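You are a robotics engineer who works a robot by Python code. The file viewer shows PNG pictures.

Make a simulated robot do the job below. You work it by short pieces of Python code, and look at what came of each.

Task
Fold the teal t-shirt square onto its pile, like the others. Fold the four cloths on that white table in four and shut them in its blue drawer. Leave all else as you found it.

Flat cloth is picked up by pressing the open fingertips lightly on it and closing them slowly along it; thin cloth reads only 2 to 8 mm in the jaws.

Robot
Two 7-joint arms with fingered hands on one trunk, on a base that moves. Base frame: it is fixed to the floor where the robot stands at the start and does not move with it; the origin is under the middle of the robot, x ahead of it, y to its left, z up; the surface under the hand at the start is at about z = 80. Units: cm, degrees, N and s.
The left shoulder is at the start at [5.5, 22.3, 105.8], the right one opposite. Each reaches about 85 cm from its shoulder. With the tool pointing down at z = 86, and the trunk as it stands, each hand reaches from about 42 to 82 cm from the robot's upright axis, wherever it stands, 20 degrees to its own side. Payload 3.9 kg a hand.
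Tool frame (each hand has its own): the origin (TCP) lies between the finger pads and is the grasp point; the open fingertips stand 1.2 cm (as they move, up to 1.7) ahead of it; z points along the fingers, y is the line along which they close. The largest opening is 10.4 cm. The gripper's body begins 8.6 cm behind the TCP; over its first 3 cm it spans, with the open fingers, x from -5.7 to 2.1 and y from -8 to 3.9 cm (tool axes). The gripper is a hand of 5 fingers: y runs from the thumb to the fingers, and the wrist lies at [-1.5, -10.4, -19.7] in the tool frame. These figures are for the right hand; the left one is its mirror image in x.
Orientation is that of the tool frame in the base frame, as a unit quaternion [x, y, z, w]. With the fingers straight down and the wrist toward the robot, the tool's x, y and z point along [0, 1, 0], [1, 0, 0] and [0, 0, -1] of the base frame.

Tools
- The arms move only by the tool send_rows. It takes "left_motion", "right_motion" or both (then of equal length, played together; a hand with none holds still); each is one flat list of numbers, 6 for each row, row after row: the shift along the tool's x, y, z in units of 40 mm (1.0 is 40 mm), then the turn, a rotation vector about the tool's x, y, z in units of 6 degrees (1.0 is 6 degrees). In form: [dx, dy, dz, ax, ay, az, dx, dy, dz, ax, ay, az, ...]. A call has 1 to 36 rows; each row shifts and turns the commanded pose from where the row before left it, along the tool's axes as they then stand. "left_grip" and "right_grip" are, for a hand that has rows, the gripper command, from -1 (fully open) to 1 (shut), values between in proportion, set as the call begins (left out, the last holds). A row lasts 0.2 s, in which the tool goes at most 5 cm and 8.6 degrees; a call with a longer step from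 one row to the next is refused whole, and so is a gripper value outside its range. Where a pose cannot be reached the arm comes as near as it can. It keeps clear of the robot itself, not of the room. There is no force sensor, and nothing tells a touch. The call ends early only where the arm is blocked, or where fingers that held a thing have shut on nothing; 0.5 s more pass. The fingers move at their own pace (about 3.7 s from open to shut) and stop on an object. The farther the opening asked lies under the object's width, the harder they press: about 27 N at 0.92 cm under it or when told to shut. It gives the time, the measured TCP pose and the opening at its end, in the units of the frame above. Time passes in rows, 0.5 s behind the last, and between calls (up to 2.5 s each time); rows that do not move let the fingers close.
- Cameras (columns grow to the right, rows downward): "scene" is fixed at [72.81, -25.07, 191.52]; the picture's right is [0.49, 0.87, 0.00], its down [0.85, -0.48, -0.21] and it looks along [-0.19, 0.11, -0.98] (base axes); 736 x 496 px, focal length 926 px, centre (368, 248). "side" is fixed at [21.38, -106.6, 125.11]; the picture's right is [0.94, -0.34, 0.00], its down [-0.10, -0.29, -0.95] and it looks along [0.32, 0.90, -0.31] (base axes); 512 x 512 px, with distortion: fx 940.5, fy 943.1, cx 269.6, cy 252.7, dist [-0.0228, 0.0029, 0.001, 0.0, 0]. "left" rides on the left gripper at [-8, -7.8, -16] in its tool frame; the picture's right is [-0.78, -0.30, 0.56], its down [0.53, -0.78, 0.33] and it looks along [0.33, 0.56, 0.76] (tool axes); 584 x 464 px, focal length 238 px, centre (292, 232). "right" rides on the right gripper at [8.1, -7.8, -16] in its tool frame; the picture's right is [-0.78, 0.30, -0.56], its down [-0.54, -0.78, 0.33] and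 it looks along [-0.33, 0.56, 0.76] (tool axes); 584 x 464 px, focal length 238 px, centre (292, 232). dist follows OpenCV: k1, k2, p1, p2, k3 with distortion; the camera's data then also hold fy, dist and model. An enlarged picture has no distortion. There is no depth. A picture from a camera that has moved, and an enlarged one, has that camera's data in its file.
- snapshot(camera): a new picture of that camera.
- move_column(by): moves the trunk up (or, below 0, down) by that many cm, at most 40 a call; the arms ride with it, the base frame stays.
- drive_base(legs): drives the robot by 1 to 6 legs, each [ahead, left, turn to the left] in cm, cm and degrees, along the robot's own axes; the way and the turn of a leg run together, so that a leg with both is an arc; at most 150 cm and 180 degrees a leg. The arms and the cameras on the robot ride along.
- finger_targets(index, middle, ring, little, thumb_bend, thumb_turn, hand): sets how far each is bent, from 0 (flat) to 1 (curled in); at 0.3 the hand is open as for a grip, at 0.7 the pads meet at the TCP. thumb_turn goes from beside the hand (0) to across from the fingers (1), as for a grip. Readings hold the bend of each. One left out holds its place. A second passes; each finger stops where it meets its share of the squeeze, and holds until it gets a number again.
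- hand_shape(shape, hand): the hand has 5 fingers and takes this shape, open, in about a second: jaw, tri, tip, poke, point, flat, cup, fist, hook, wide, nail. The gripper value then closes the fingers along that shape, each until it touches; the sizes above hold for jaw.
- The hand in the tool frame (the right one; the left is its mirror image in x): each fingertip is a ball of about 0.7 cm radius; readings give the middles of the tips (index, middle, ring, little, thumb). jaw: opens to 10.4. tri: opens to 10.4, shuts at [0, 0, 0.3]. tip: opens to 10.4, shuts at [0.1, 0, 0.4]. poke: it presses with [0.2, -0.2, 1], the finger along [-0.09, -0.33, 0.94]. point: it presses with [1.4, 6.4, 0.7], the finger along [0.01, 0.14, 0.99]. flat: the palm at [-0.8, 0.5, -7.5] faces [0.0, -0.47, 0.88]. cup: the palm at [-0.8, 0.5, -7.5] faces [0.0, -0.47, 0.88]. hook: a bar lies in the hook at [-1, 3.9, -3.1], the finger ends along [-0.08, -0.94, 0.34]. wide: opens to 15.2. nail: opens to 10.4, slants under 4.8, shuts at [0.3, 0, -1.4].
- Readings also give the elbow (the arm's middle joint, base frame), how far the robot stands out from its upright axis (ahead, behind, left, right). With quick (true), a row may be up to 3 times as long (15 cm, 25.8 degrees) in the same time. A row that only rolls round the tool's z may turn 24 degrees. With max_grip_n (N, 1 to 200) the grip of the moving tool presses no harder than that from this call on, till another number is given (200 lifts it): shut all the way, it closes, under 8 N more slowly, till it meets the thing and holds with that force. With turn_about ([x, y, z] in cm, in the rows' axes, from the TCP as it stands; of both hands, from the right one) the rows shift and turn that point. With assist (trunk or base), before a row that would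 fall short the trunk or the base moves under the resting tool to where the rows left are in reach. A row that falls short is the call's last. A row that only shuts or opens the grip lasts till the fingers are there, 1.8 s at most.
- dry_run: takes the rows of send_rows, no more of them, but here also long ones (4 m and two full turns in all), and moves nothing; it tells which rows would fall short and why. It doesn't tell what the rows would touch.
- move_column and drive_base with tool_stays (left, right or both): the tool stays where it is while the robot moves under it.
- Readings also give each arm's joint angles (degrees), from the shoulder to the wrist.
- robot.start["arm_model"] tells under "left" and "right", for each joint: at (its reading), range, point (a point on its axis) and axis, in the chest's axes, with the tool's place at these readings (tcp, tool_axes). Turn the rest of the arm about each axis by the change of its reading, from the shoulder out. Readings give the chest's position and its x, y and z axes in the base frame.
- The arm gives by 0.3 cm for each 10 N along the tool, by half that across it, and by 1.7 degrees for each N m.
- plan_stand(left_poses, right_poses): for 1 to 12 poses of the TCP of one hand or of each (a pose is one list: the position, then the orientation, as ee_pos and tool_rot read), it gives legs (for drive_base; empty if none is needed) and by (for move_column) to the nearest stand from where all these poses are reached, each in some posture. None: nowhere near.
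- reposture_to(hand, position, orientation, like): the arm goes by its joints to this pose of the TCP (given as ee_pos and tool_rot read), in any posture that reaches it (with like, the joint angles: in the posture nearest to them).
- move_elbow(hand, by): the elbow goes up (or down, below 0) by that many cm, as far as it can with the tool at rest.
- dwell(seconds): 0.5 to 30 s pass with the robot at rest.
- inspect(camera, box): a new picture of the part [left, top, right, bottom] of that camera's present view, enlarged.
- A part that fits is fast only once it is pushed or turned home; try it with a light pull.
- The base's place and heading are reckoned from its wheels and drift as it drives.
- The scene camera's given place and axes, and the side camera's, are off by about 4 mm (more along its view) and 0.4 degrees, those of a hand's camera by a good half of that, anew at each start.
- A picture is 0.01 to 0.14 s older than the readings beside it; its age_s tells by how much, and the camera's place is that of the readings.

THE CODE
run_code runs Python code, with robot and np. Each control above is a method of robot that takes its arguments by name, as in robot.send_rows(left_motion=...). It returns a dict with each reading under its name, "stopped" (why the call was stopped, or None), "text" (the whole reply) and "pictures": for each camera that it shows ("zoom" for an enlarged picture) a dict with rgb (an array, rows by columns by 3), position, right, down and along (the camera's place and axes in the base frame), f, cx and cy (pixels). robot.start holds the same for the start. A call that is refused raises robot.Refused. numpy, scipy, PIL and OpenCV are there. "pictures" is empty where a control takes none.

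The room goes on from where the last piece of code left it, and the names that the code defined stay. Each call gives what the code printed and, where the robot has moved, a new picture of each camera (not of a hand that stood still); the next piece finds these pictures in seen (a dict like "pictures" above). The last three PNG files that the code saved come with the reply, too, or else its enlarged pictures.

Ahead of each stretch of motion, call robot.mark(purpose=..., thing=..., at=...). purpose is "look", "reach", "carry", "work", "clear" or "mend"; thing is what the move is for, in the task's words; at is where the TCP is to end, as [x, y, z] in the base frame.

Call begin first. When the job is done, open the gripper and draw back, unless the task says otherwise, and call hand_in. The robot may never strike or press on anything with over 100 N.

Request:
begin()

```text
The code runs in /workdir/runs/start0.
time_s: 0.0
left_ee_pos: [51.77, 2.03, 100.72]
left_tool_rot: [0.707, 0.708, -0.001, -0.002]
left_finger_gap: 10.36
left_shape: jaw
left_bend: [0.3, 0.3, 0.3, 0.3, 0.3, 0.97]
left_fingertips: [[-0.52, 5.83, 0.35], [1.07, 5.91, 0.39], [2.78, 6.02, 0.05], [4.28, 5.73, -1.88], [0.0, -5.93, 0.18]]
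left_joint angles: [107.1, 20.4, -72.6, 101.7, -115.4, 101.0, -105.2]
left_elbow: [36.5, 32.0, 110.9]
right_ee_pos: [42.73, -31.53, 98.1]
right_tool_rot: [0.707, 0.707, 0.0, -0.001]
right_finger_gap: 10.37
right_shape: jaw
right_bend: [0.3, 0.3, 0.3, 0.3, 0.3, 0.97]
right_fingertips: [[0.55, 5.74, 0.25], [-1.08, 5.95, 0.45], [-2.86, 5.92, -0.03], [-4.32, 5.72, -1.95], [-0.05, -5.93, 0.26]]
right_joint angles: [8.1, 121.3, 11.2, 128.3, 92.1, -51.4, 51.2]
right_elbow: [7.7, -50.1, 123.1]
trunk travel left (down, up): [-18.2, 21.0]
robot x, y, heading: [-0.06, -0.03, 0.1]
stands out: [59.0, 42.0, 38.0, 58.0]
chest position: [1.69, -0.14, 106.4]
chest axes: [[0.9875, 0.0002, -0.1579], [0.0, 1.0, 0.0013], [0.1579, -0.0013, 0.9875]]
at 0 s; pictures: scene, right, left, side
```

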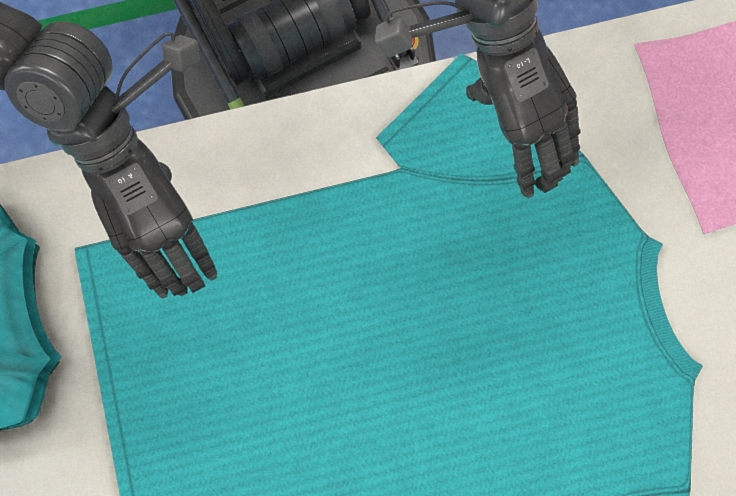

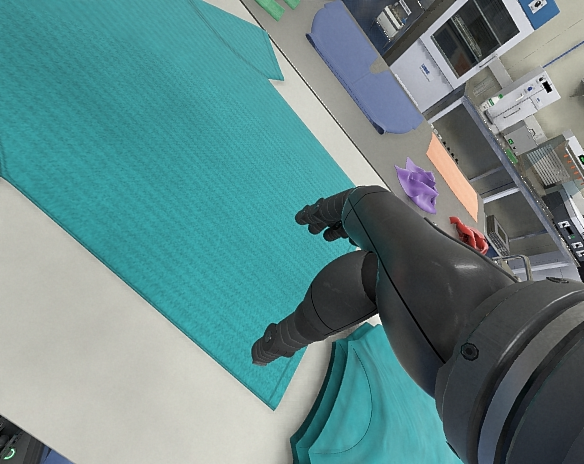

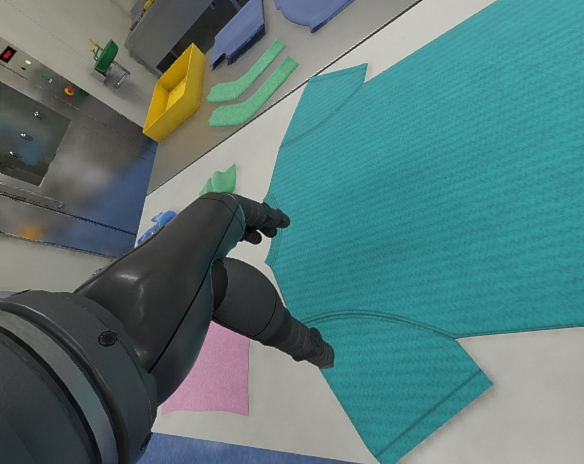

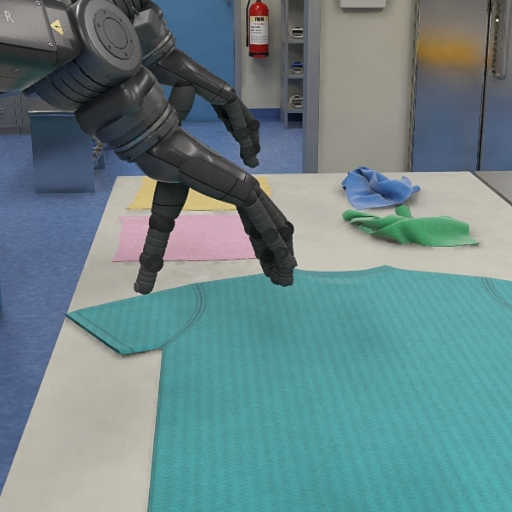

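```python
import numpy as np, json
from PIL import Image
s=robot.start
print(s.keys())
for k,v in s.items():
    if k not in('pictures','text'): print(k,v)
for k,p in s['pictures'].items():
    print(k,{a:(b if a!='rgb' else b.shape) for a,b in p.items()})
print([m for m in dir(robot) if not m.startswith('_')])
```

```text
dict_keys(['stopped', 'text', 'time_s', 'left_ee_pos', 'left_tool_rot', 'left_finger_gap', 'left_shape', 'left_bend', 'left_fingertips', 'left_joint angles', 'left_elbow', 'right_ee_pos', 'right_tool_rot', 'right_finger_gap', 'right_shape', 'right_bend', 'right_fingertips', 'right_joint angles', 'right_elbow', 'trunk travel left (down, up)', 'robot x, y, heading', 'stands out', 'chest position', 'chest axes', 'pictures', 'arm_model'])
stopped None
time_s 0.0
left_ee_pos [51.77, 2.03, 100.72]
left_tool_rot [0.707, 0.708, -0.001, -0.002]
left_finger_gap 10.36
left_shape jaw
left_bend [0.3, 0.3, 0.3, 0.3, 0.3, 0.97]
left_fingertips [[-0.52, 5.83, 0.35], [1.07, 5.91, 0.39], [2.78, 6.02, 0.05], [4.28, 5.73, -1.88], [0.0, -5.93, 0.18]]
left_joint angles [107.1, 20.4, -72.6, 101.7, -115.4, 101.0, -105.2]
left_elbow [36.5, 32.0, 110.9]
right_ee_pos [42.73, -31.53, 98.1]
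right_tool_rot [0.707, 0.707, 0.0, -0.001]
right_finger_gap 10.37
right_shape jaw
right_bend [0.3, 0.3, 0.3, 0.3, 0.3, 0.97]
right_fingertips [[0.55, 5.74, 0.25], [-1.08, 5.95, 0.45], [-2.86, 5.92, -0.03], [-4.32, 5.72, -1.95], [-0.05, -5.93, 0.26]]
right_joint angles [8.1, 121.3, 11.2, 128.3, 92.1, -51.4, 51.2]
right_elbow [7.7, -50.1, 123.1]
trunk travel left (down, up) [-18.2, 21.0]
robot x, y, heading [-0.06, -0.03, 0.1]
stands out [59.0, 42.0, 38.0, 58.0]
chest position [1.69, -0.14, 106.4]
chest axes [[0.9875, 0.0002, -0.1579], [0.0, 1.0, 0.0013], [0.1579, -0.0013, 0.9875]]
arm_model {'left': {'at': [107.13, 20.43, -72.64, 101.71, -115.43, 101.04, -105.23], 'range': [[-66.0, 170.0], [-23.0, 147.0], [-147.0, 147.0], [2.0, 144.0], [-164.0, 164.0], [-115.0, 115.0], [-172.0, 172.0]], 'point': [[3.85, 15.5, 0.02], [3.85, 22.45, 0.02], [12.65, 25.88, 2.74], [33.64, 32.1, 9.85], [35.9, 23.27, 13.65], [36.79, 3.81, 20.25], [40.75, 3.81, 16.43]], 'axis': [[-0.0002, -1.0, 0.0013], [-0.2959, 0.0013, 0.9552], [-0.8952, -0.3493, -0.2768], [0.3819, -0.2808, -0.8805], [-0.0433, 0.9462, -0.3206], [0.6697, 0.2656, 0.6935], [-0.7193, 0.0, 0.6947]], 'slides': [False, False, False, False, False, False, False], 'tcp': [50.2, 2.3, 2.4], 'tool_axes': [[-0.0021, 1.0, -0.0022], [0.9877, 0.0024, 0.1564], [0.1564, -0.0018, -0.9877]]}, 'right': {'at': [8.07, 121.28, 11.22, 128.31, 92.1, -51.36, 51.21], 'range': [[-66.0, 170.0], [-23.0, 147.0], [-147.0, 147.0], [2.0, 144.0], [-164.0, 164.0], [-115.0, 115.0], [-172.0, 172.0]], 'point': [[3.84, -15.21, 0.07], [3.84, -22.16, 0.07], [3.12, -30.55, 5.14], [3.32, -49.94, 17.56], [12.01, -45.26, 17.96], [28.24, -32.74, 16.29], [32.21, -32.75, 12.47]], 'axis': [[-0.0002, -1.0, 0.0013], [-0.9899, 0.0, -0.1418], [-0.0738, -0.854, 0.5151], [-0.3113, 0.5104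, 0.8016], [0.7892, 0.6088, -0.0811], [0.5405, -0.6257, 0.5625], [0.7206, -0.0009, -0.6933]], 'slides': [False, False, False, False, False, False, False], 'tcp': [41.68, -31.26, -1.54], 'tool_axes': [[-0.0001, 1.0, -0.0013], [0.9874, 0.0003, 0.1582], [0.1582, -0.0013, -0.9874]]}}
scene {'position': array([ 72.81, -25.07, 191.52]), 'right': array([0.4932, 0.8699, 0.    ]), 'down': array([ 0.8496, -0.4817, -0.2146]), 'along': array([-0.1867,  0.1059, -0.9767]), 'f': 925.5, 'cx': 368.0, 'cy': 248.0, 'age_s': 0.074, 'rgb': (496, 736, 3)}
right {'position': array([ 34.94, -23.64, 114.09]), 'right': array([ 0.2969, -0.7772,  0.5548]), 'down': array([-0.7771, -0.5343, -0.3326]), 'along': array([ 0.5549, -0.3325, -0.7626]), 'f': 238.0, 'cx': 292.0, 'cy': 232.0, 'age_s': 0.075, 'rgb': (464, 584, 3)}
left {'position': array([ 43.98,  -5.99, 116.66]), 'right': array([-0.2962, -0.7758, -0.5571]), 'down': array([-0.7791,  0.5336, -0.329 ]), 'along': array([ 0.5526,  0.3366, -0.7625]), 'f': 238.0, 'cx': 292.0, 'cy': 232.0, 'age_s': 0.078, 'rgb': (464, 584, 3)}
side {'position': array([  21.38, -106.6 ,  125.11]), 'right': array([ 0.9417, -0.3364,  0.    ]), 'down': array([-0.1034, -0.2894, -0.9516]), 'along': array([ 0.3202,  0.8962, -0.3073]), 'f': 940.5, 'cx': 269.6, 'cy': 252.7, 'fy': 943.1, 'dist': array([-0.0228,  0.0029,  0.001 ,  0.    ,  0.    ]), 'model': 'radial', 'age_s': 0.078, 'rgb': (512, 512, 3)}
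['Refused', 'start']
at 0 s; pictures: none, as the robot has not moved
```

```python
import cv2
from scipy.spatial.transform import Rotation as Rot
def proj(p,P):
    P=np.asarray(P,float); d=P-p['position']
    x=d@p['right']; y=d@p['down']; z=d@p['along']
    x=x/z;y=y/z
    if 'dist' in p and p.get('dist') is not None:
        k1,k2,p1,p2,k3=p['dist']; r2=x*x+y*y; f=1+k1*r2+k2*r2*r2+k3*r2**3
        x,y=x*f+2*p1*x*y+p2*(r2+2*x*x), y*f+p1*(r2+2*y*y)+2*p2*x*y
    return np.stack([p['cx']+p['f']*x,p['cy']+p.get('fy',p['f'])*y],-1),z
def ray(p,u,v):
    x=(u-p['cx'])/p['f']; y=(v-p['cy'])/p.get('fy',p['f'])
    if 'dist' in p and p.get('dist') is not None:
        K=np.array([[p['f'],0,p['cx']],[0,p.get('fy',p['f']),p['cy']],[0,0,1]])
        x,y=cv2.undistortPoints(np.array([[[u,v]]],float),K,np.array(p['dist']))[0,0]
    d=x*p['right']+y*p['down']+p['along']; return d/np.linalg.norm(d)
def hit(p,u,v,z=80):
    d=ray(p,u,v); t=(z-p['position'][2])/d[2]; return p['position']+t*d
def tri(obs):
    A=np.zeros((3,3));b=np.zeros(3)
    for p,u,v in obs:
        d=ray(p,u,v);M=np.eye(3)-np.outer(d,d);A+=M;b+=M@p['position']
    X=np.linalg.solve(A,b)
    return X,[np.linalg.norm(np.cross(X-p['position'],ray(p,u,v))).round(2) for p,u,v in obs]
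def topmap(p,xr,yr,z=80,sc=6,grid=10,name=None):
    # image: up = +x, left = +y
    H=int((xr[1]-xr[0])*sc);W=int((yr[1]-yr[0])*sc)
    X=xr[1]-(np.arange(H)+.5)/sc; Y=yr[1]-(np.arange(W)+.5)/sc
    XX,YY=np.meshgrid(X,Y,indexing='ij')
    uv,zz=proj(p,np.stack([XX,YY,np.full_like(XX,z)],-1))
    uv[zz<1]=-100
    im=cv2.remap(np.ascontiguousarray(p['rgb']),(uv[...,0]-.5).astype('f4'),(uv[...,1]-.5).astype('f4'),cv2.INTER_CUBIC)
    if grid:
        ov=im.copy()
        for x in range(int(np.ceil(xr[0]/grid))*grid,int(xr[1])+1,grid):
            r=int(round((xr[1]-x)*sc));cv2.line(ov,(0,r),(W,r),(255,255,0),1)
        for y in range(int(np.ceil(yr[0]/grid))*grid,int(yr[1])+1,grid):
            c=int(round((yr[1]-y)*sc));cv2.line(ov,(c,0),(c,H),(255,255,0),1)
        im=cv2.addWeighted(im,.65,ov,.35,0)
        for x in range(int(np.ceil(xr[0]/grid))*grid,int(xr[1])+1,grid):
            r=int(round((xr[1]-x)*sc));cv2.putText(im,str(x),(2,r-2),0,.4,(255,0,0),1)
        for y in range(int(np.ceil(yr[0]/grid))*grid,int(yr[1])+1,grid):
            c=int(round((yr[1]-y)*sc));cv2.putText(im,str(y),(c+2,12),0,.4,(255,0,0),1)
    if name: Image.fromarray(im).save(name)
    return im
P0=robot.start['pictures']
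for c in ['scene','left','right']:
    topmap(P0[c],(0,150),(-110,110),sc=5,name=f'top_{c}.png')
```

```text
at 0 s; pictures: top_scene.png, top_left.png, top_right.png
```

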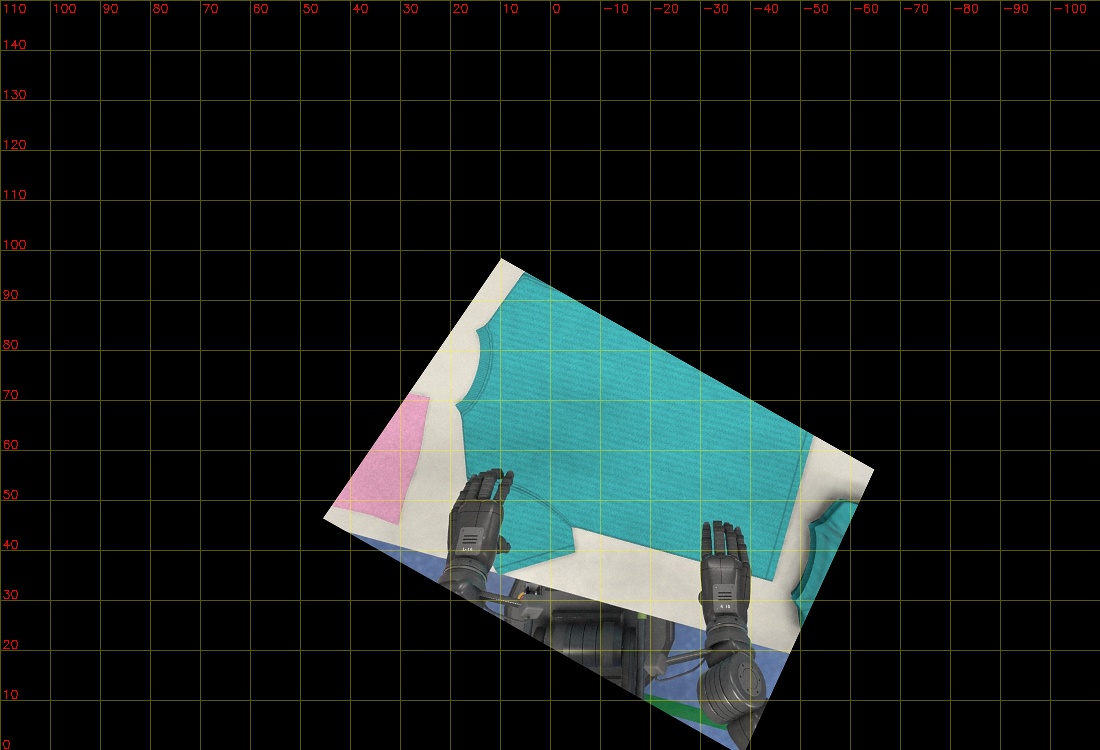

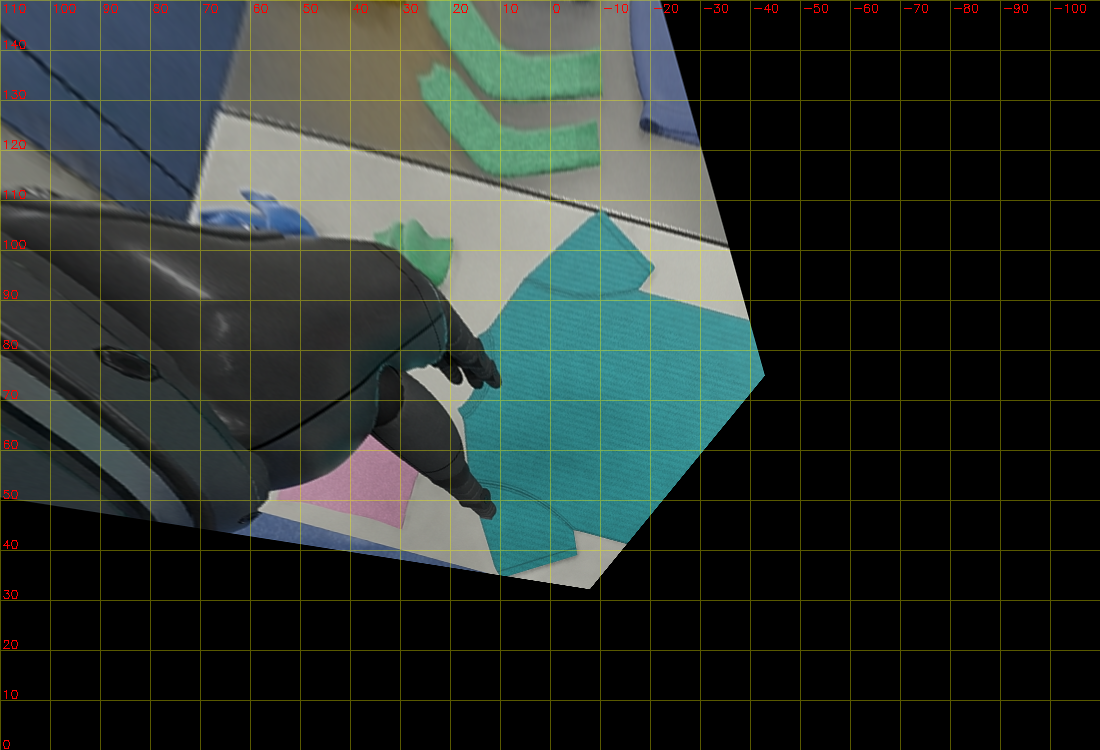

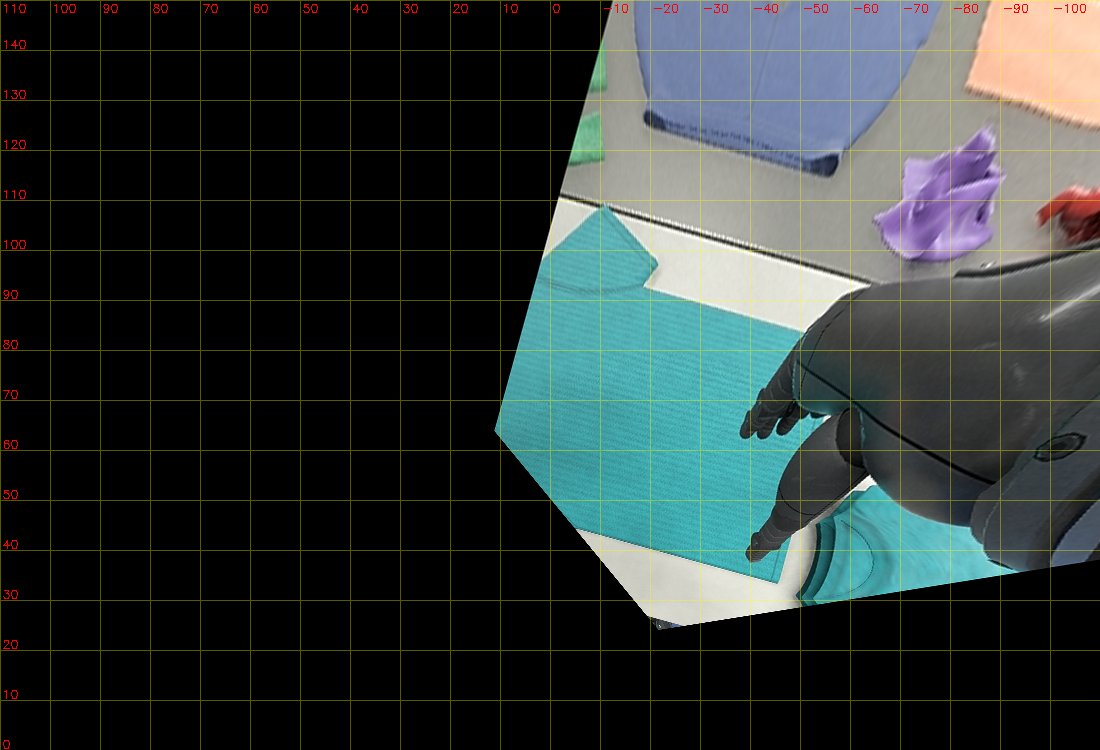

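```python
def zoom(cam,box,name=None):
    r=robot.inspect(camera=cam,box=list(box)); p=r['pictures']['zoom']
    if name: Image.fromarray(p['rgb']).save(name)
    return p
z1=zoom('right',[270,290,470,464],'z1.png')
z2=zoom('scene',[0,180,200,460],'z2.png')
z3=zoom('side',[90,140,512,300],'z3.png')
print(z1['rgb'].shape,z2['rgb'].shape,z3['rgb'].shape)
```

```text
(464, 584, 3) (496, 736, 3) (512, 512, 3)
at 0 s; pictures: z1.png, z2.png, z3.png
```

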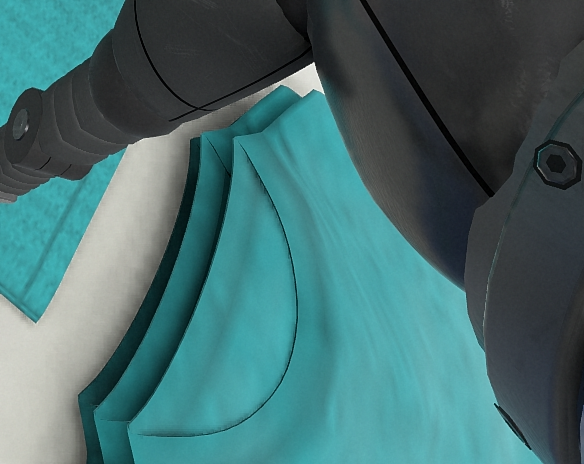

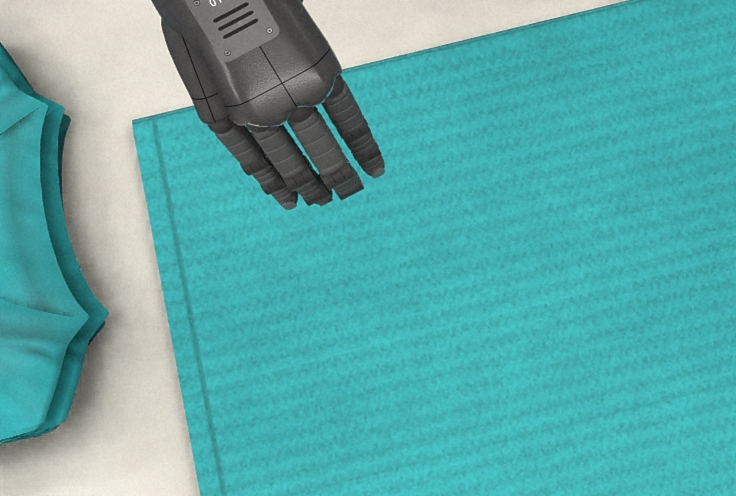

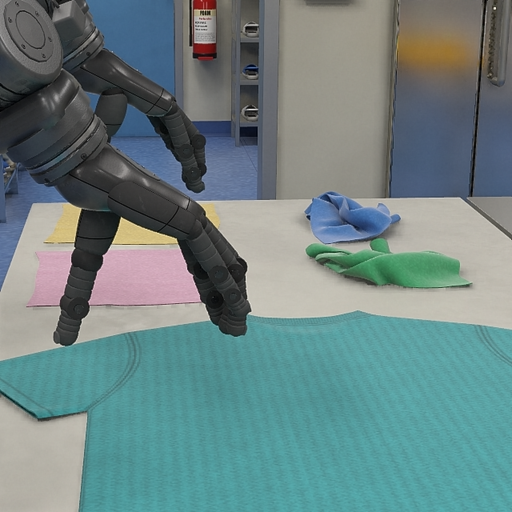

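```python
# table frame
pa=hit(P0['scene'],0,163); pb=hit(P0['scene'],720,2)
print(pa,pb,np.degrees(np.arctan2(pb[0]-pa[0],pb[1]-pa[1])))
A=np.radians(-15.2)
U=np.array([np.cos(A),np.sin(A),0]);V=np.array([-np.sin(A),np.cos(A),0]);Z=np.array([0,0,1.])
def T2B(u,v,z=80): return u*U+v*V+z*Z
def B2T(P): P=np.asarray(P); return np.array([P@U,P@V,P[2]])
def tmap(ps,ur,vr,z=80,sc=6,grid=10,name=None):
    if isinstance(ps,dict): ps=[ps]
    H=int((ur[1]-ur[0])*sc);W=int((vr[1]-vr[0])*sc)
    X=ur[1]-(np.arange(H)+.5)/sc; Y=vr[1]-(np.arange(W)+.5)/sc
    XX,YY=np.meshgrid(X,Y,indexing='ij')
    PP=XX[...,None]*U+YY[...,None]*V+z*Z
    im=np.zeros((H,W,3),'u1')
    for p in ps:
        uv,zz=proj(p,PP)
        h,w=p['rgb'].shape[:2]
        ok=(zz>1)&(uv[...,0]>.5)&(uv[...,0]<w-.5)&(uv[...,1]>.5)&(uv[...,1]<h-.5)
        uv[~ok]=-100
        t=cv2.remap(np.ascontiguousarray(p['rgb']),(uv[...,0]-.5).astype('f4'),(uv[...,1]-.5).astype('f4'),cv2.INTER_LINEAR,borderMode=cv2.BORDER_REPLICATE)
        im[ok]=t[ok]
    if grid:
        ov=im.copy()
        xs=range(int(np.ceil(ur[0]/grid))*grid,int(ur[1])+1,grid); ys=range(int(np.ceil(vr[0]/grid))*grid,int(vr[1])+1,grid)
        for x in xs:
            r=int(round((ur[1]-x)*sc));cv2.line(ov,(0,r),(W,r),(255,255,0),1)
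        for y in ys:
            c=int(round((vr[1]-y)*sc));cv2.line(ov,(c,0),(c,H),(255,255,0),1)
        im=cv2.addWeighted(im,.7,ov,.3,0)
        for x in xs:
            r=int(round((ur[1]-x)*sc));cv2.putText(im,str(x),(2,r-2),0,.4,(255,0,0),1)
        for y in ys:
            c=int(round((vr[1]-y)*sc));cv2.putText(im,str(y),(c+2,12),0,.4,(255,0,0),1)
    if name: Image.fromarray(im).save(name)
    return im
def tiles(cam,n=3):
    w,h={'scene':(736,496),'side':(512,512)}.get(cam,(584,464))
    out=[]
    for i in range(n):
        for j in range(n):
            out.append(zoom(cam,[max(0,int(w*j/n)-3),max(0,int(h*i/n)-3),min(w,int(w*(j+1)/n)+3),min(h,int(h*(i+1)/n)+3)]))
    return out
TL=tiles('left');TR=tiles('right');TS=tiles('side',2)
tmap(TL,(15,125),(-80,110),sc=6,name='a.png');tmap(TR,(15,125),(-110,80),sc=6,name='b.png');tmap(TS+[P0['scene']],(15,125),(-80,110),sc=6,name='c.png')
```

```text
[ 19.10778387 -47.88133648  80.        ] [45.53271029 43.41780796 80.        ] 16.14215387114468
at 0 s; pictures: a.png, b.png, c.png
```

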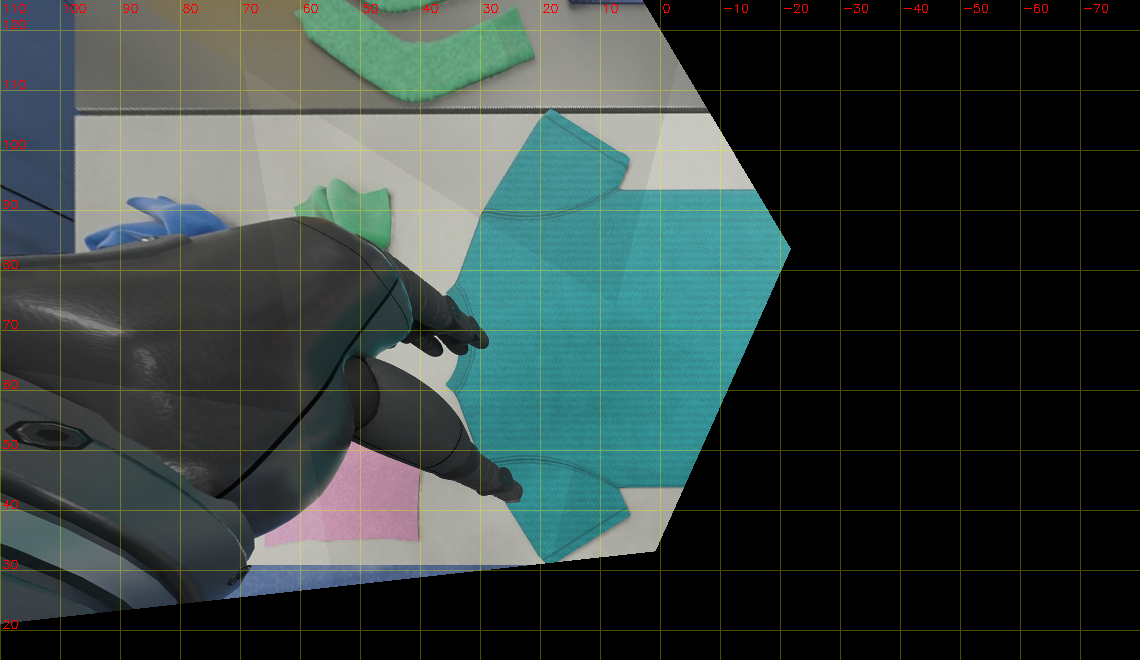

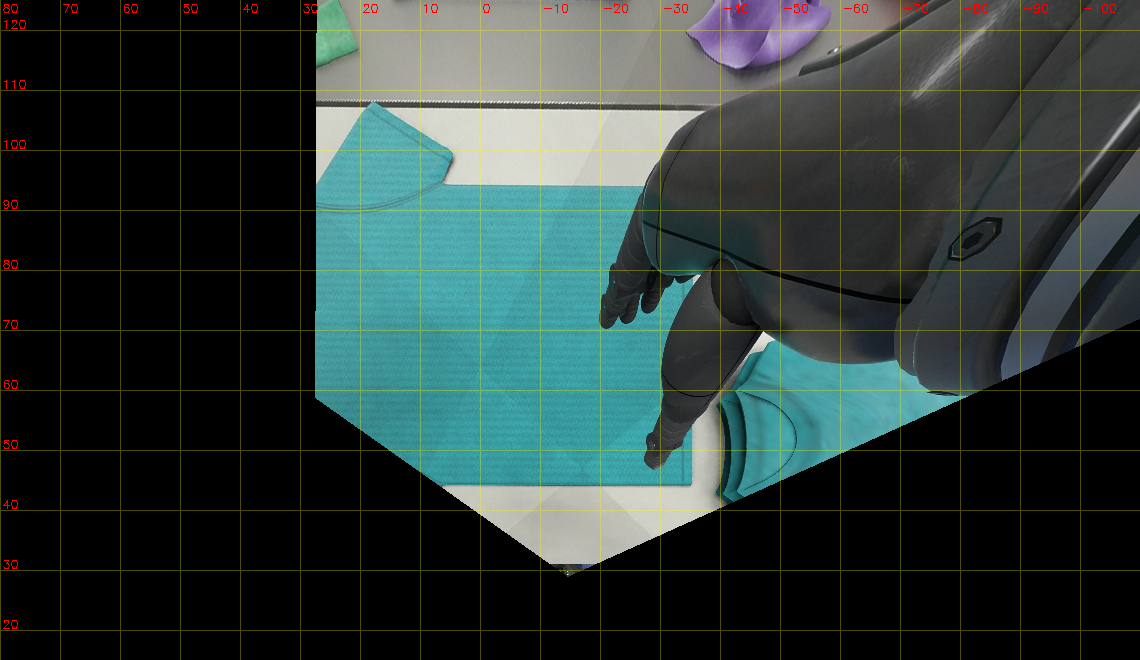

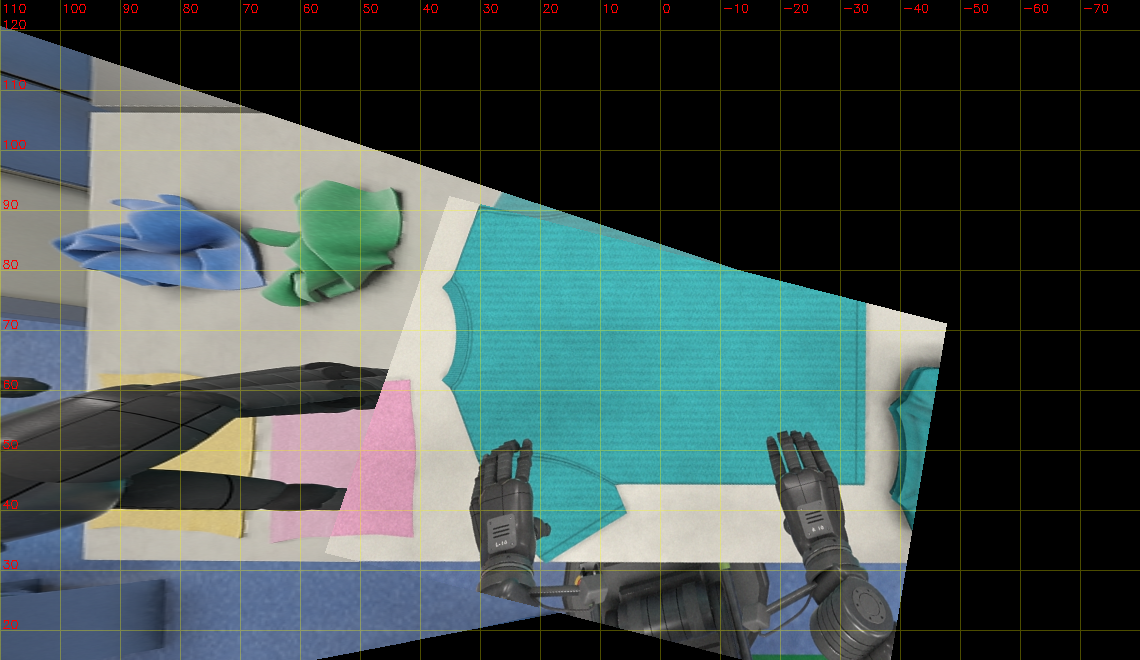

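```python
z1=zoom('scene',[600,210,736,400],'z1.png')
z2=zoom('left',[400,310,520,420],'z2.png')
z3=zoom('side',[40,270,220,400],'z3.png')
def ori(yaw=0,tilt=0,roll=0):
    # yaw about z relative to table heading; tilt>0: fingers lean forward (along tool y); roll about tool y
    R0=np.array([[0,1,0],[1,0,0],[0,0,-1.]]).T
    return Rot.from_euler('z',np.degrees(A)+yaw,degrees=True)*Rot.from_matrix(R0)*Rot.from_euler('x',-tilt,degrees=True)*Rot.from_euler('y',roll,degrees=True)
print(ori(15.2,20).as_matrix().round(2))
def pose(u,v,z,yaw=0,tilt=0,roll=0): return list(T2B(u,v,z))+list(ori(yaw,tilt,roll).as_quat())
for uu in (80,90,100):
  for tilt in (0,20):
    r=robot.plan_stand(left_poses=[pose(uu,22,81.2,0,tilt)],right_poses=[pose(uu-5,-30,81.2,0,tilt)])
    print(uu,tilt,r['text'])
```

```text
[[ 0.    0.94  0.34]
 [ 1.    0.    0.  ]
 [ 0.    0.34 -0.94]]
80 0 legs: [[22.5, 0.0, 0.0]]
by: 0.0
80 20 legs: [[15.0, 0.0, 0.0]]
by: 0.0
90 0 legs: [[22.5, -7.5, 0.0], [0.0, 0.0, -15.0]]
by: 0.0
90 20 legs: [[15.0, 0.0, 0.0], [0.0, 0.0, -15.0]]
by: -10.0
100 0 legs: [[22.5, -15.0, 0.0], [0.0, 0.0, -15.0]]
by: 0.0
100 20 legs: [[22.5, -15.0, 0.0], [0.0, 0.0, -15.0]]
by: 0.0
at 0 s; pictures: scene, side, z1.png, z2.png, z3.png
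```

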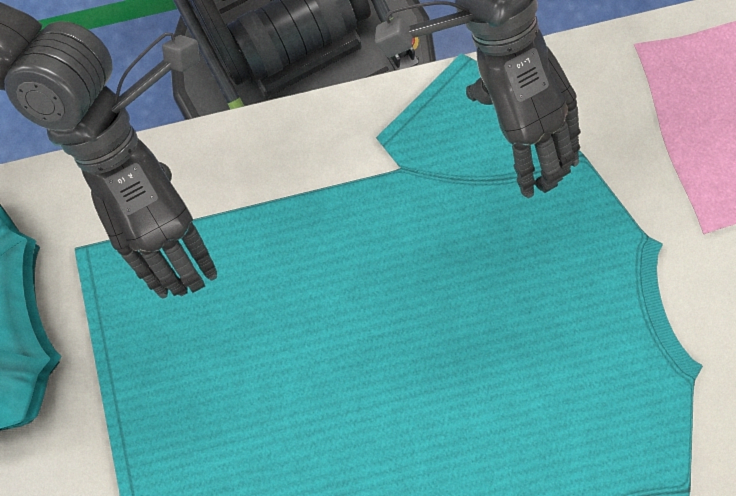

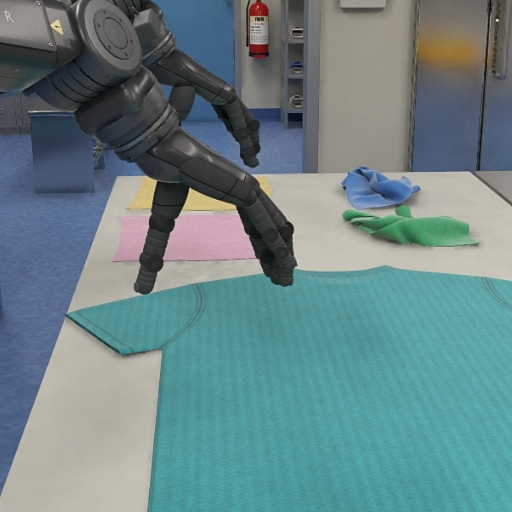

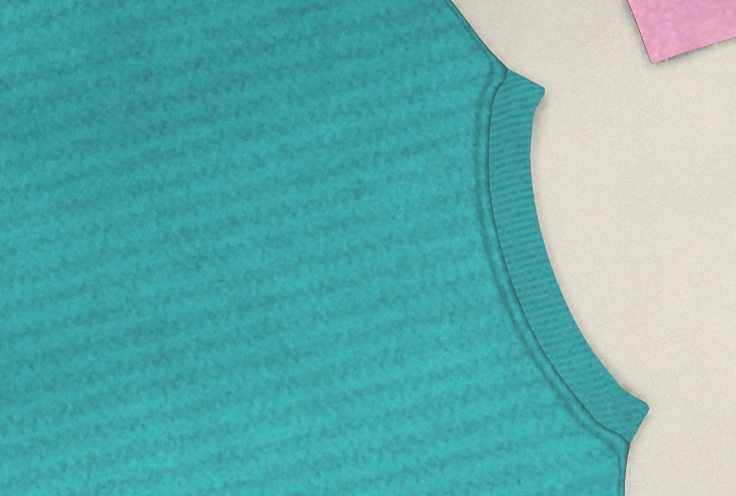

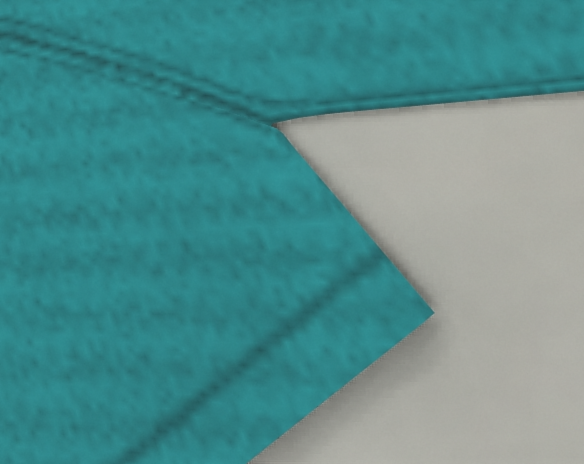

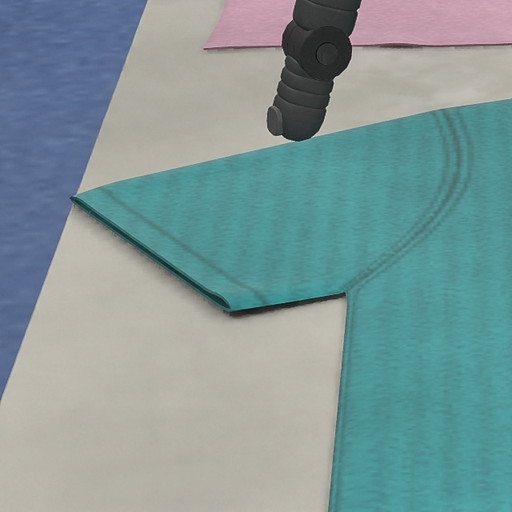

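```python
z1=zoom('scene',[130,0,480,150],'z1.png')
z2=zoom('side',[0,150,200,400],'z2.png')
z3=zoom('left',[100,340,400,464],'z3.png')
```

```text
at 0 s; pictures: z1.png, z2.png, z3.png
```

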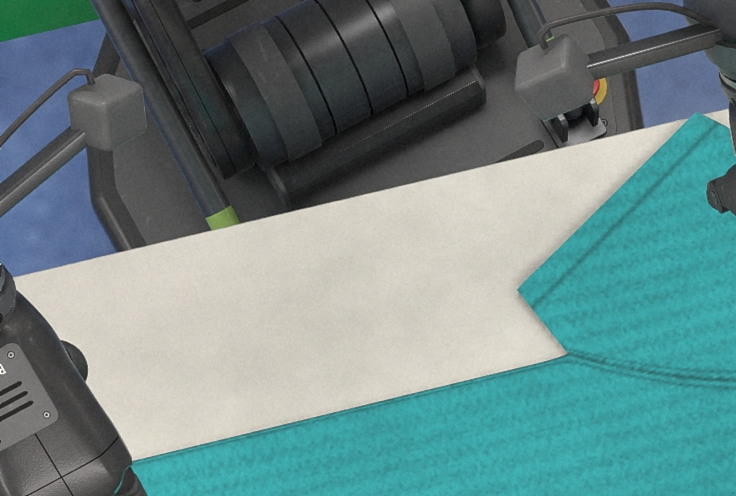

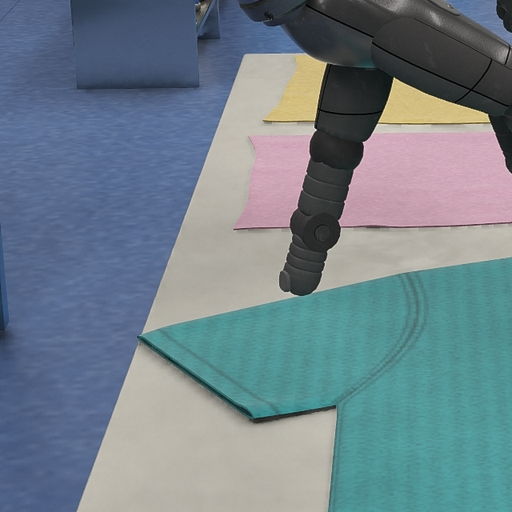

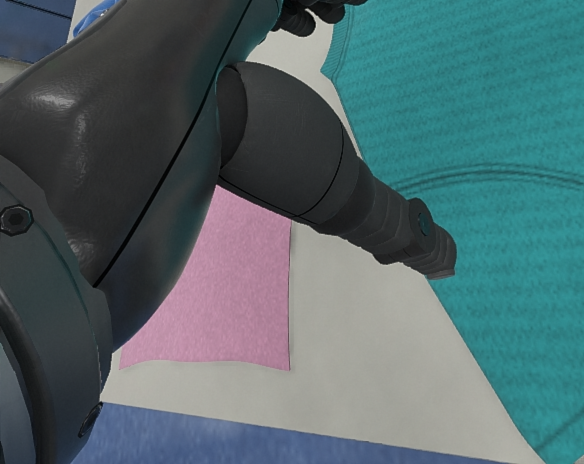

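```python
AM=robot.start['arm_model']
def fk_chest(h,q,full=False):
    m=AM[h]; R=np.eye(3); t=np.zeros(3); pts=[];axs=[]
    for i in range(7):
        p=np.array(m['point'][i]);a=np.array(m['axis'][i]);a=a/np.linalg.norm(a)
        pts.append(R@p+t);axs.append(R@a)
        Ri=Rot.from_rotvec(a*np.radians(q[i]-m['at'][i])).as_matrix()
        t=t+R@(p-Ri@p); R=R@Ri
    P=R@np.array(m['tcp'])+t; RR=R@np.array(m['tool_axes']).T
    return (P,RR,np.array(pts),np.array(axs)) if full else (P,RR)
def chest(st): return np.array(st['chest position']),np.array(st['chest axes']).T
def ik(h,P,R,ch,q0,it=60,mid=0.02):
    c,C=ch; Pc=C.T@(np.array(P)-c); Rc=C.T@R.as_matrix()
    rg=np.array(AM[h]['range']); q=np.array(q0,float)
    for k in range(it):
        p,r,pts,axs=fk_chest(h,q,True)
        e=np.r_[Pc-p,20*Rot.from_matrix(Rc@r.T).as_rotvec()]
        J=np.vstack([np.cross(axs,p-pts).T,20*axs.T])
        Ji=J.T@np.linalg.inv(J@J.T+1.0*np.eye(6))
        g=-((q-rg.mean(1))/((rg[:,1]-rg[:,0])/2))**5*0.3
        dq=Ji@e+(np.eye(7)-np.linalg.pinv(J)@J)@g*(k<it-8)
        n=np.abs(dq).max()
        if n>.3: dq*=.3/n
        q=np.clip(q+np.degrees(dq),rg[:,0],rg[:,1])
    p,r,pts,axs=fk_chest(h,q,True)
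    return q,np.linalg.norm(Pc-p),np.degrees(np.linalg.norm(Rot.from_matrix(Rc@r.T).as_rotvec())),c+C@pts[3]
ST=robot.start
for h in('left','right'):
    p,r=fk_chest(h,ST[h+'_joint angles']);c,C=chest(ST);print(c+C@p)
ch=chest(ST)
for h,y in(('left',26),('right',-26)):
    for x in (30,35,40,50,60,70,75,78,80):
        q,e,a,el=ik(h,[x,y,81.2],ori(15.2),ch,ST[h+'_joint angles'])
        print(h,x,q.round(),round(e,2),round(a,1),el.round())
for z in (20,30,45,60):
    print(z,[hit(P0['scene'],*uv,z).round(1) for uv in [(172,65),(188,115),(425,20),(435,60),(258,80),(360,40)]])
```

```text
[ 51.62574701   2.11858977 100.84367615]
[ 42.60255503 -31.41579217  98.26721855]
left 30 [  59.   96.  -70.  144. -144.   69. -102.] 12.29 16.7 [  5.  55. 107.]
left 35 [  69.   83.  -74.  144. -139.   73. -107.] 4.32 6.2 [ 11.  55. 103.]
left 40 [  77.   77.  -78.  141. -135.   73. -110.] 0.0 0.0 [ 14.  54. 103.]
left 50 [  89.   65.  -88.  121. -130.   67. -117.] 0.0 0.0 [ 21.  51. 103.]
left 60 [  97.   53.  -96.   97. -122.   58. -125.] 0.0 0.0 [ 27.  47. 105.]
left 70 [  99.   38.  -99.   68. -109.   50. -140.] 0.0 0.0 [ 33.  41. 105.]
left 75 [  97.   27.  -97.   46. -101.   49. -154.] 0.0 0.0 [ 36.  35. 104.]
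left 78 [  95.   16.  -91.   24.  -96.   49. -170.] 0.0 0.0 [ 37.  30. 103.]
left 80 [  94.   14.  -92.   19.  -93.   47. -169.] 1.81 4.1 [ 38.  28. 103.]
right 30 [ 16. 102. -30. 144.  34. -63.  85.] 12.91 16.7 [  6. -55. 112.]
right 35 [-26. 111.  14. 144.  37. -59.  93.] 4.9 6.2 [ 14. -53. 115.]
right 40 [-34. 119.  22. 141.  41. -53.  94.] 0.0 0.0 [ 18. -51. 117.]
right 50 [-43. 129.  32. 121.  52. -43.  87.] 0.0 0.0 [ 24. -47. 118.]
right 60 [-53. 139.  39.  97.  68. -36.  71.] 0.0 0.0 [ 29. -43. 116.]
right 70 [-66. 147.  49.  68.  89. -35.  44.] 1.33 1.4 [ 33. -39. 112.]
right 75 [-66. 147.  51.  51. 103. -36.  29.] 10.57 9.7 [ 33. -39. 112.]
right 78 [-66. 147.  52.  41. 110. -37.  20.] 16.66 14.7 [ 33. -39. 112.]
right 80 [-66. 147.  50.  45. 111. -35.  21.] 14.13 11.5 [ 33. -39. 112.]
20 [array([-11.5, -22. ,  20. ]), array([ -0.6, -24. ,  20. ]), array([ 4.9, 26.6, 20. ]), array([13.3, 24. , 20. ]), array([-0.3, -8.6, 20. ]), array([ 2.3, 13.1, 20. ])]
30 [array([ -6.6, -22.1,  30. ]), array([  3.7, -24.1,  30. ]), array([ 8.9, 23.6, 30. ]), array([16.8, 21.1, 30. ]), array([ 4. , -9.6, 30. ]), array([ 6.4, 10.9, 30. ])]
45 [array([  0.8, -22.4,  45. ]), array([ 10.1, -24.2,  45. ]), array([14.8, 19. , 45. ]), array([22. , 16.8, 45. ]), array([ 10.4, -11. ,  45. ]), array([12.5,  7.5, 45. ])]
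60 [array([  8.2, -22.7,  60. ]), array([ 16.5, -24.2,  60. ]), array([20.8, 14.5, 60. ]), array([27.2, 12.5, 60. ]), array([ 16.8, -12.5,  60. ]), array([18.7,  4.2, 60. ])]
at 0 s; pictures: none, as the robot has not moved
```

```python
za=zoom('right',[280,310,400,464],'z1.png')
zb=zoom('scene',[0,195,110,445],'z2.png')
```

```text
at 0 s; pictures: z1.png, z2.png
```

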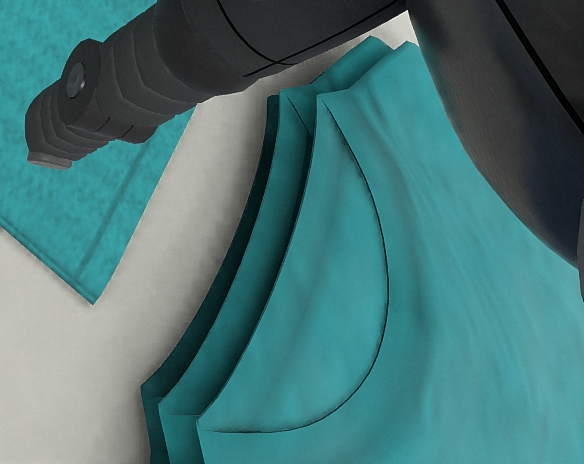

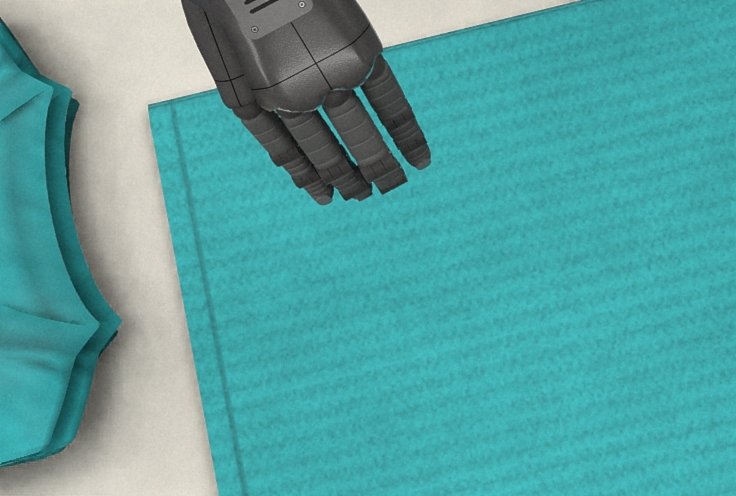

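```python
for n,a,b in [('top far collar',(318,95),(100,322)),('top near collar',(199,418),(53,88)),('mid far',(281,90),(121,320)),('mid near',(160,400),(71,90)),('bot near',(141,385),(78,101)),('top far shoulder',(411,41),(54,443)),('mid far shoulder',(372,36),(74,440)),('hem corner',(94,305),(148,105))]:
    X,e=tri([(za,*a),(zb,*b)]);print(n,B2T(X).round(1),e)
S=P0['scene']
for n,uv in [('hem near',(75.5,249)),('armpit',(401,168)),('cuff low',(376,137.5)),('cuff tip',(465,54)),('collar n',(662,243)),('collar f',(702,367)),('hem 2',(119,495)),('shoulder f',(690,487))]:
    print(n,B2T(hit(S,*uv,80.4)).round(1))
```

```text
top far collar [ 57.3 -38.3  84.7] [np.float64(0.39), np.float64(0.39)]
top near collar [ 43.  -38.2  85.2] [np.float64(0.26), np.float64(0.26)]
mid far [ 57.1 -37.7  82.5] [np.float64(0.37), np.float64(0.37)]
mid near [ 42.8 -37.8  83.2] [np.float64(0.24), np.float64(0.24)]
bot near [ 42.9 -38.1  81.2] [np.float64(0.26), np.float64(0.26)]
top far shoulder [ 63.5 -41.8  85.8] [np.float64(0.58), np.float64(0.58)]
mid far shoulder [ 63.4 -41.3  83.5] [np.float64(0.44), np.float64(0.44)]
hem corner [ 44.1 -34.1  81.1] [np.float64(0.42), np.float64(0.42)]
hem near [ 44.4 -33.9  80.4]
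armpit [44.3  7.5 80.4]
cuff low [39.6  5.5 80.4]
cuff tip [31.5 19.4 80.4]
collar n [61.5 36.2 80.4]
collar f [77.2 36.  80.4]
hem 2 [ 74.5 -34.3  80.4]
shoulder f [90.  30.2 80.4]
at 0 s; pictures: none, as the robot has not moved
```

```python
from scipy.interpolate import PchipInterpolator
from scipy.spatial.transform import Slerp
CMD={}
def upd(r,sync=()):
    global ST
    ST=r
    for h in sync: CMD[h]=(np.array(r[h+'_ee_pos'],float),Rot.from_quat(r[h+'_tool_rot']))
    return r
upd(robot.start,('left','right'))
def desc(R):
    M=(Rot.from_euler('z',-A)*R).as_matrix(); return 'y',M[:,1].round(2),'z',M[:,2].round(2)
def rep(r=None):
    r=r or ST
    print('t',r['time_s'],'stopped',r['stopped'],'| base',B2T([*r['robot x, y, heading'][:2],0])[:2].round(1),round(r['robot x, y, heading'][2]-np.degrees(A),1),'chest',r['chest position'],r['chest axes'][0],r['trunk travel left (down, up)'],r['stands out'])
    for h in('left','right'):
        print(' ',h,B2T(r[h+'_ee_pos']).round(2),'cmd',B2T(CMD[h][0]).round(2),'dR',round(np.degrees((CMD[h][1].inv()*Rot.from_quat(r[h+'_tool_rot'])).magnitude()),1),'gap',r[h+'_finger_gap'],'q',np.round(r[h+'_joint angles']).astype(int).tolist(),'el',B2T(r[h+'_elbow']).round())
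def tips(h,r=None):
    r=r or ST
    R=Rot.from_quat(r[h+'_tool_rot']); return np.array([B2T(np.array(r[h+'_ee_pos'])+R.apply(t)) for t in r[h+'_fingertips']]).round(2)
def torows(start,poses):
    p,R=start;out=[]
    for P,Q in poses:
        out+=list(R.inv().apply(P-p)/4.)+list(np.degrees((R.inv()*Q).as_rotvec())/6.)
        p,R=P,Q
    return [float(x) for x in out]
def W(u,v,z,yaw=0,tilt=0,roll=0): return (T2B(u,v,z),ori(yaw,tilt,roll))
def plan(wps,speed=3.5,rs=7.0,n=None,ease=True,start=None):
    # wps: {hand:[pose,...]} equal counts; smooth path, hands in step
    st=start or CMD
    L={h:[st[h]]+list(w) for h,w in wps.items()}
    m=len(next(iter(L.values())))
    seg=[max(max(np.linalg.norm(l[i+1][0]-l[i][0])/speed,np.degrees((l[i][1].inv()*l[i+1][1]).magnitude())/rs,1e-3) for l in L.values()) for i in range(m-1)]
    s=np.r_[0,np.cumsum(seg)]
    N=n or max(1,int(np.ceil(s[-1]+(1.2 if ease and s[-1]>1 else 0))))
    while True:
        w=np.ones(N)
        if ease and N>3: w[0]=.55;w[-1]=.4;w[-2]=.8
        t=np.cumsum(w)/w.sum()*s[-1]; t[-1]=s[-1]
        out={}
        for h,l in L.items():
            PP=np.array([x[0] for x in l]); f=PchipInterpolator(s,PP) if m>2 else (lambda tt,PP=PP:PP[0]+np.outer(tt/s[-1],PP[1]-PP[0]))
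            sl=Slerp(s,Rot.concatenate([x[1] for x in l])); RR=sl(np.clip(t,0,s[-1]))
            out[h]=[(p,RR[i]) for i,p in enumerate(f(t))]
        ok=True
        for h in out:
            a=np.array(torows(st[h],out[h])).reshape(-1,6)
            if np.linalg.norm(a[:,:3],axis=1).max()*4>4.9 or np.linalg.norm(a[:,3:],axis=1).max()*6>8.5: ok=False
        if ok: return out
        N+=1
def cat(*pl):
    return {h:sum([p[h] for p in pl],[]) for h in pl[0]}
def ends(pl): return {h:v[-1] for h,v in pl.items()}
def G(gap): return float(np.clip(1-2*gap/10.4,-1,1))
def dry(pl):
    r=robot.dry_run(**{h+'_motion':torows(CMD[h],v) for h,v in pl.items()}); return r['text']
def run(pl,gl=None,gr=None,show=True,**kw):
    N=len(next(iter(pl.values())));k=int(np.ceil(N/36));step=int(np.ceil(N/k))
    for i in range(0,N,step):
        a={h+'_motion':torows(CMD[h],v[i:i+step]) for h,v in pl.items()}
        if gl is not None and 'left' in pl:a['left_grip']=G(gl)
        if gr is not None and 'right' in pl:a['right_grip']=G(gr)
        r=robot.send_rows(**a,**kw); upd(r)
        for h,v in pl.items(): CMD[h]=v[i:i+step][-1]
        bad=r['stopped'] or any(np.linalg.norm(CMD[h][0]-np.array(r[h+'_ee_pos']))>2.0 for h in pl)
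        if bad:
            print('!!',r['text']); rep(r); upd(r,list(pl)); raise RuntimeError('stopped')
    if show: rep(r)
    return r
def leg_to(u,v,hd):
    x,y,h=ST['robot x, y, heading']; d=T2B(u,v,0)[:2]-np.array([x,y]); h_=np.radians(h)
    d=np.array([[np.cos(h_),np.sin(h_)],[-np.sin(h_),np.cos(h_)]])@d
    th=np.radians(hd+np.degrees(A)-h)
    if abs(th)>1e-3:
        M=np.array([[np.sin(th),-(1-np.cos(th))],[1-np.cos(th),np.sin(th)]])/th; d=np.linalg.solve(M,d)
    return [float(d[0]),float(d[1]),float(np.degrees(th))]
def drive(u,v,hd=0,**kw):
    r=robot.drive_base(legs=[leg_to(u,v,hd)],**kw); upd(r,('left','right')); rep(r); return r
def mark(p,thing,u,v,z): robot.mark(purpose=p,thing=thing,at=[float(x) for x in T2B(u,v,z).round(1)])
# check the reach from the planned stand
c0,C0=chest(ST)
def chest_at(u,v,hd=0,c=None,C=None,st=None):
    st=st or ST; c,C=chest(st); x,y,h=st['robot x, y, heading']
    Rz=Rot.from_euler('z',hd+np.degrees(A)-h,degrees=True).as_matrix()
    return T2B(u,v,0)+Rz@(c-np.array([x,y,0])),Rz@C
ch=chest_at(-4,-8)
for h,ps in(('left',[W(35.5,18.5,81.2),W(55.5,18.5,98,0,5),W(75.5,18.5,82.5,0,15)]),('right',[W(46.5,-30,81.2),W(55.5,-30,89),W(65,-30,82.5)])):
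    q=ST[h+'_joint angles']
    for P,R in ps:
        q,e,a,el=ik(h,P,R,ch,q);print(h,q.round(),round(e,2),round(a,1))
print(leg_to(-4,-8,0))
```

```text
left [  75.   78.  -77.  142. -136.   72. -111.] 0.0 0.0
left [ 114.   55.  -91.  100. -110.   71. -131.] 0.0 0.0
left [  97.   28. -104.   47. -110.   31. -143.] 0.0 0.0
right [-48. 134.  38. 120.  52. -47.  92.] 0.0 0.0
right [-48. 139.  48. 100.  77. -47.  65.] 0.0 0.0
right [-65. 147.  54.  73.  82. -40.  52.] 2.36 2.5
[-4.988640456947549, -7.380598644343925, -15.299999999999999]
at 0 s; pictures: none, as the robot has not moved
```

```python
mark('reach','teal t-shirt',47,-33,98)
r=drive(-4,-8,0)
print(r['pictures'].keys())
```

```text
t 1.9 stopped None | base [-4.  -7.9] -0.1 chest [-4.45, -7.2, 106.4] [0.9526, -0.2602, -0.158] [-18.2, 21.0] [59.0, 42.0, 38.0, 58.0]
  left [ 47.68  -6.02 100.72] cmd [ 47.68  -6.02 100.72] dR 0.0 gap 10.36 q [107, 20, -73, 102, -115, 101, -105] el [ 32.  24. 111.]
  right [ 38.62 -39.53  98.11] cmd [ 38.62 -39.53  98.11] dR 0.0 gap 10.37 q [8, 121, 11, 128, 92, -51, 51] el [  4. -58. 123.]
dict_keys([])
at 2 s; pictures: scene, right, left, side
```

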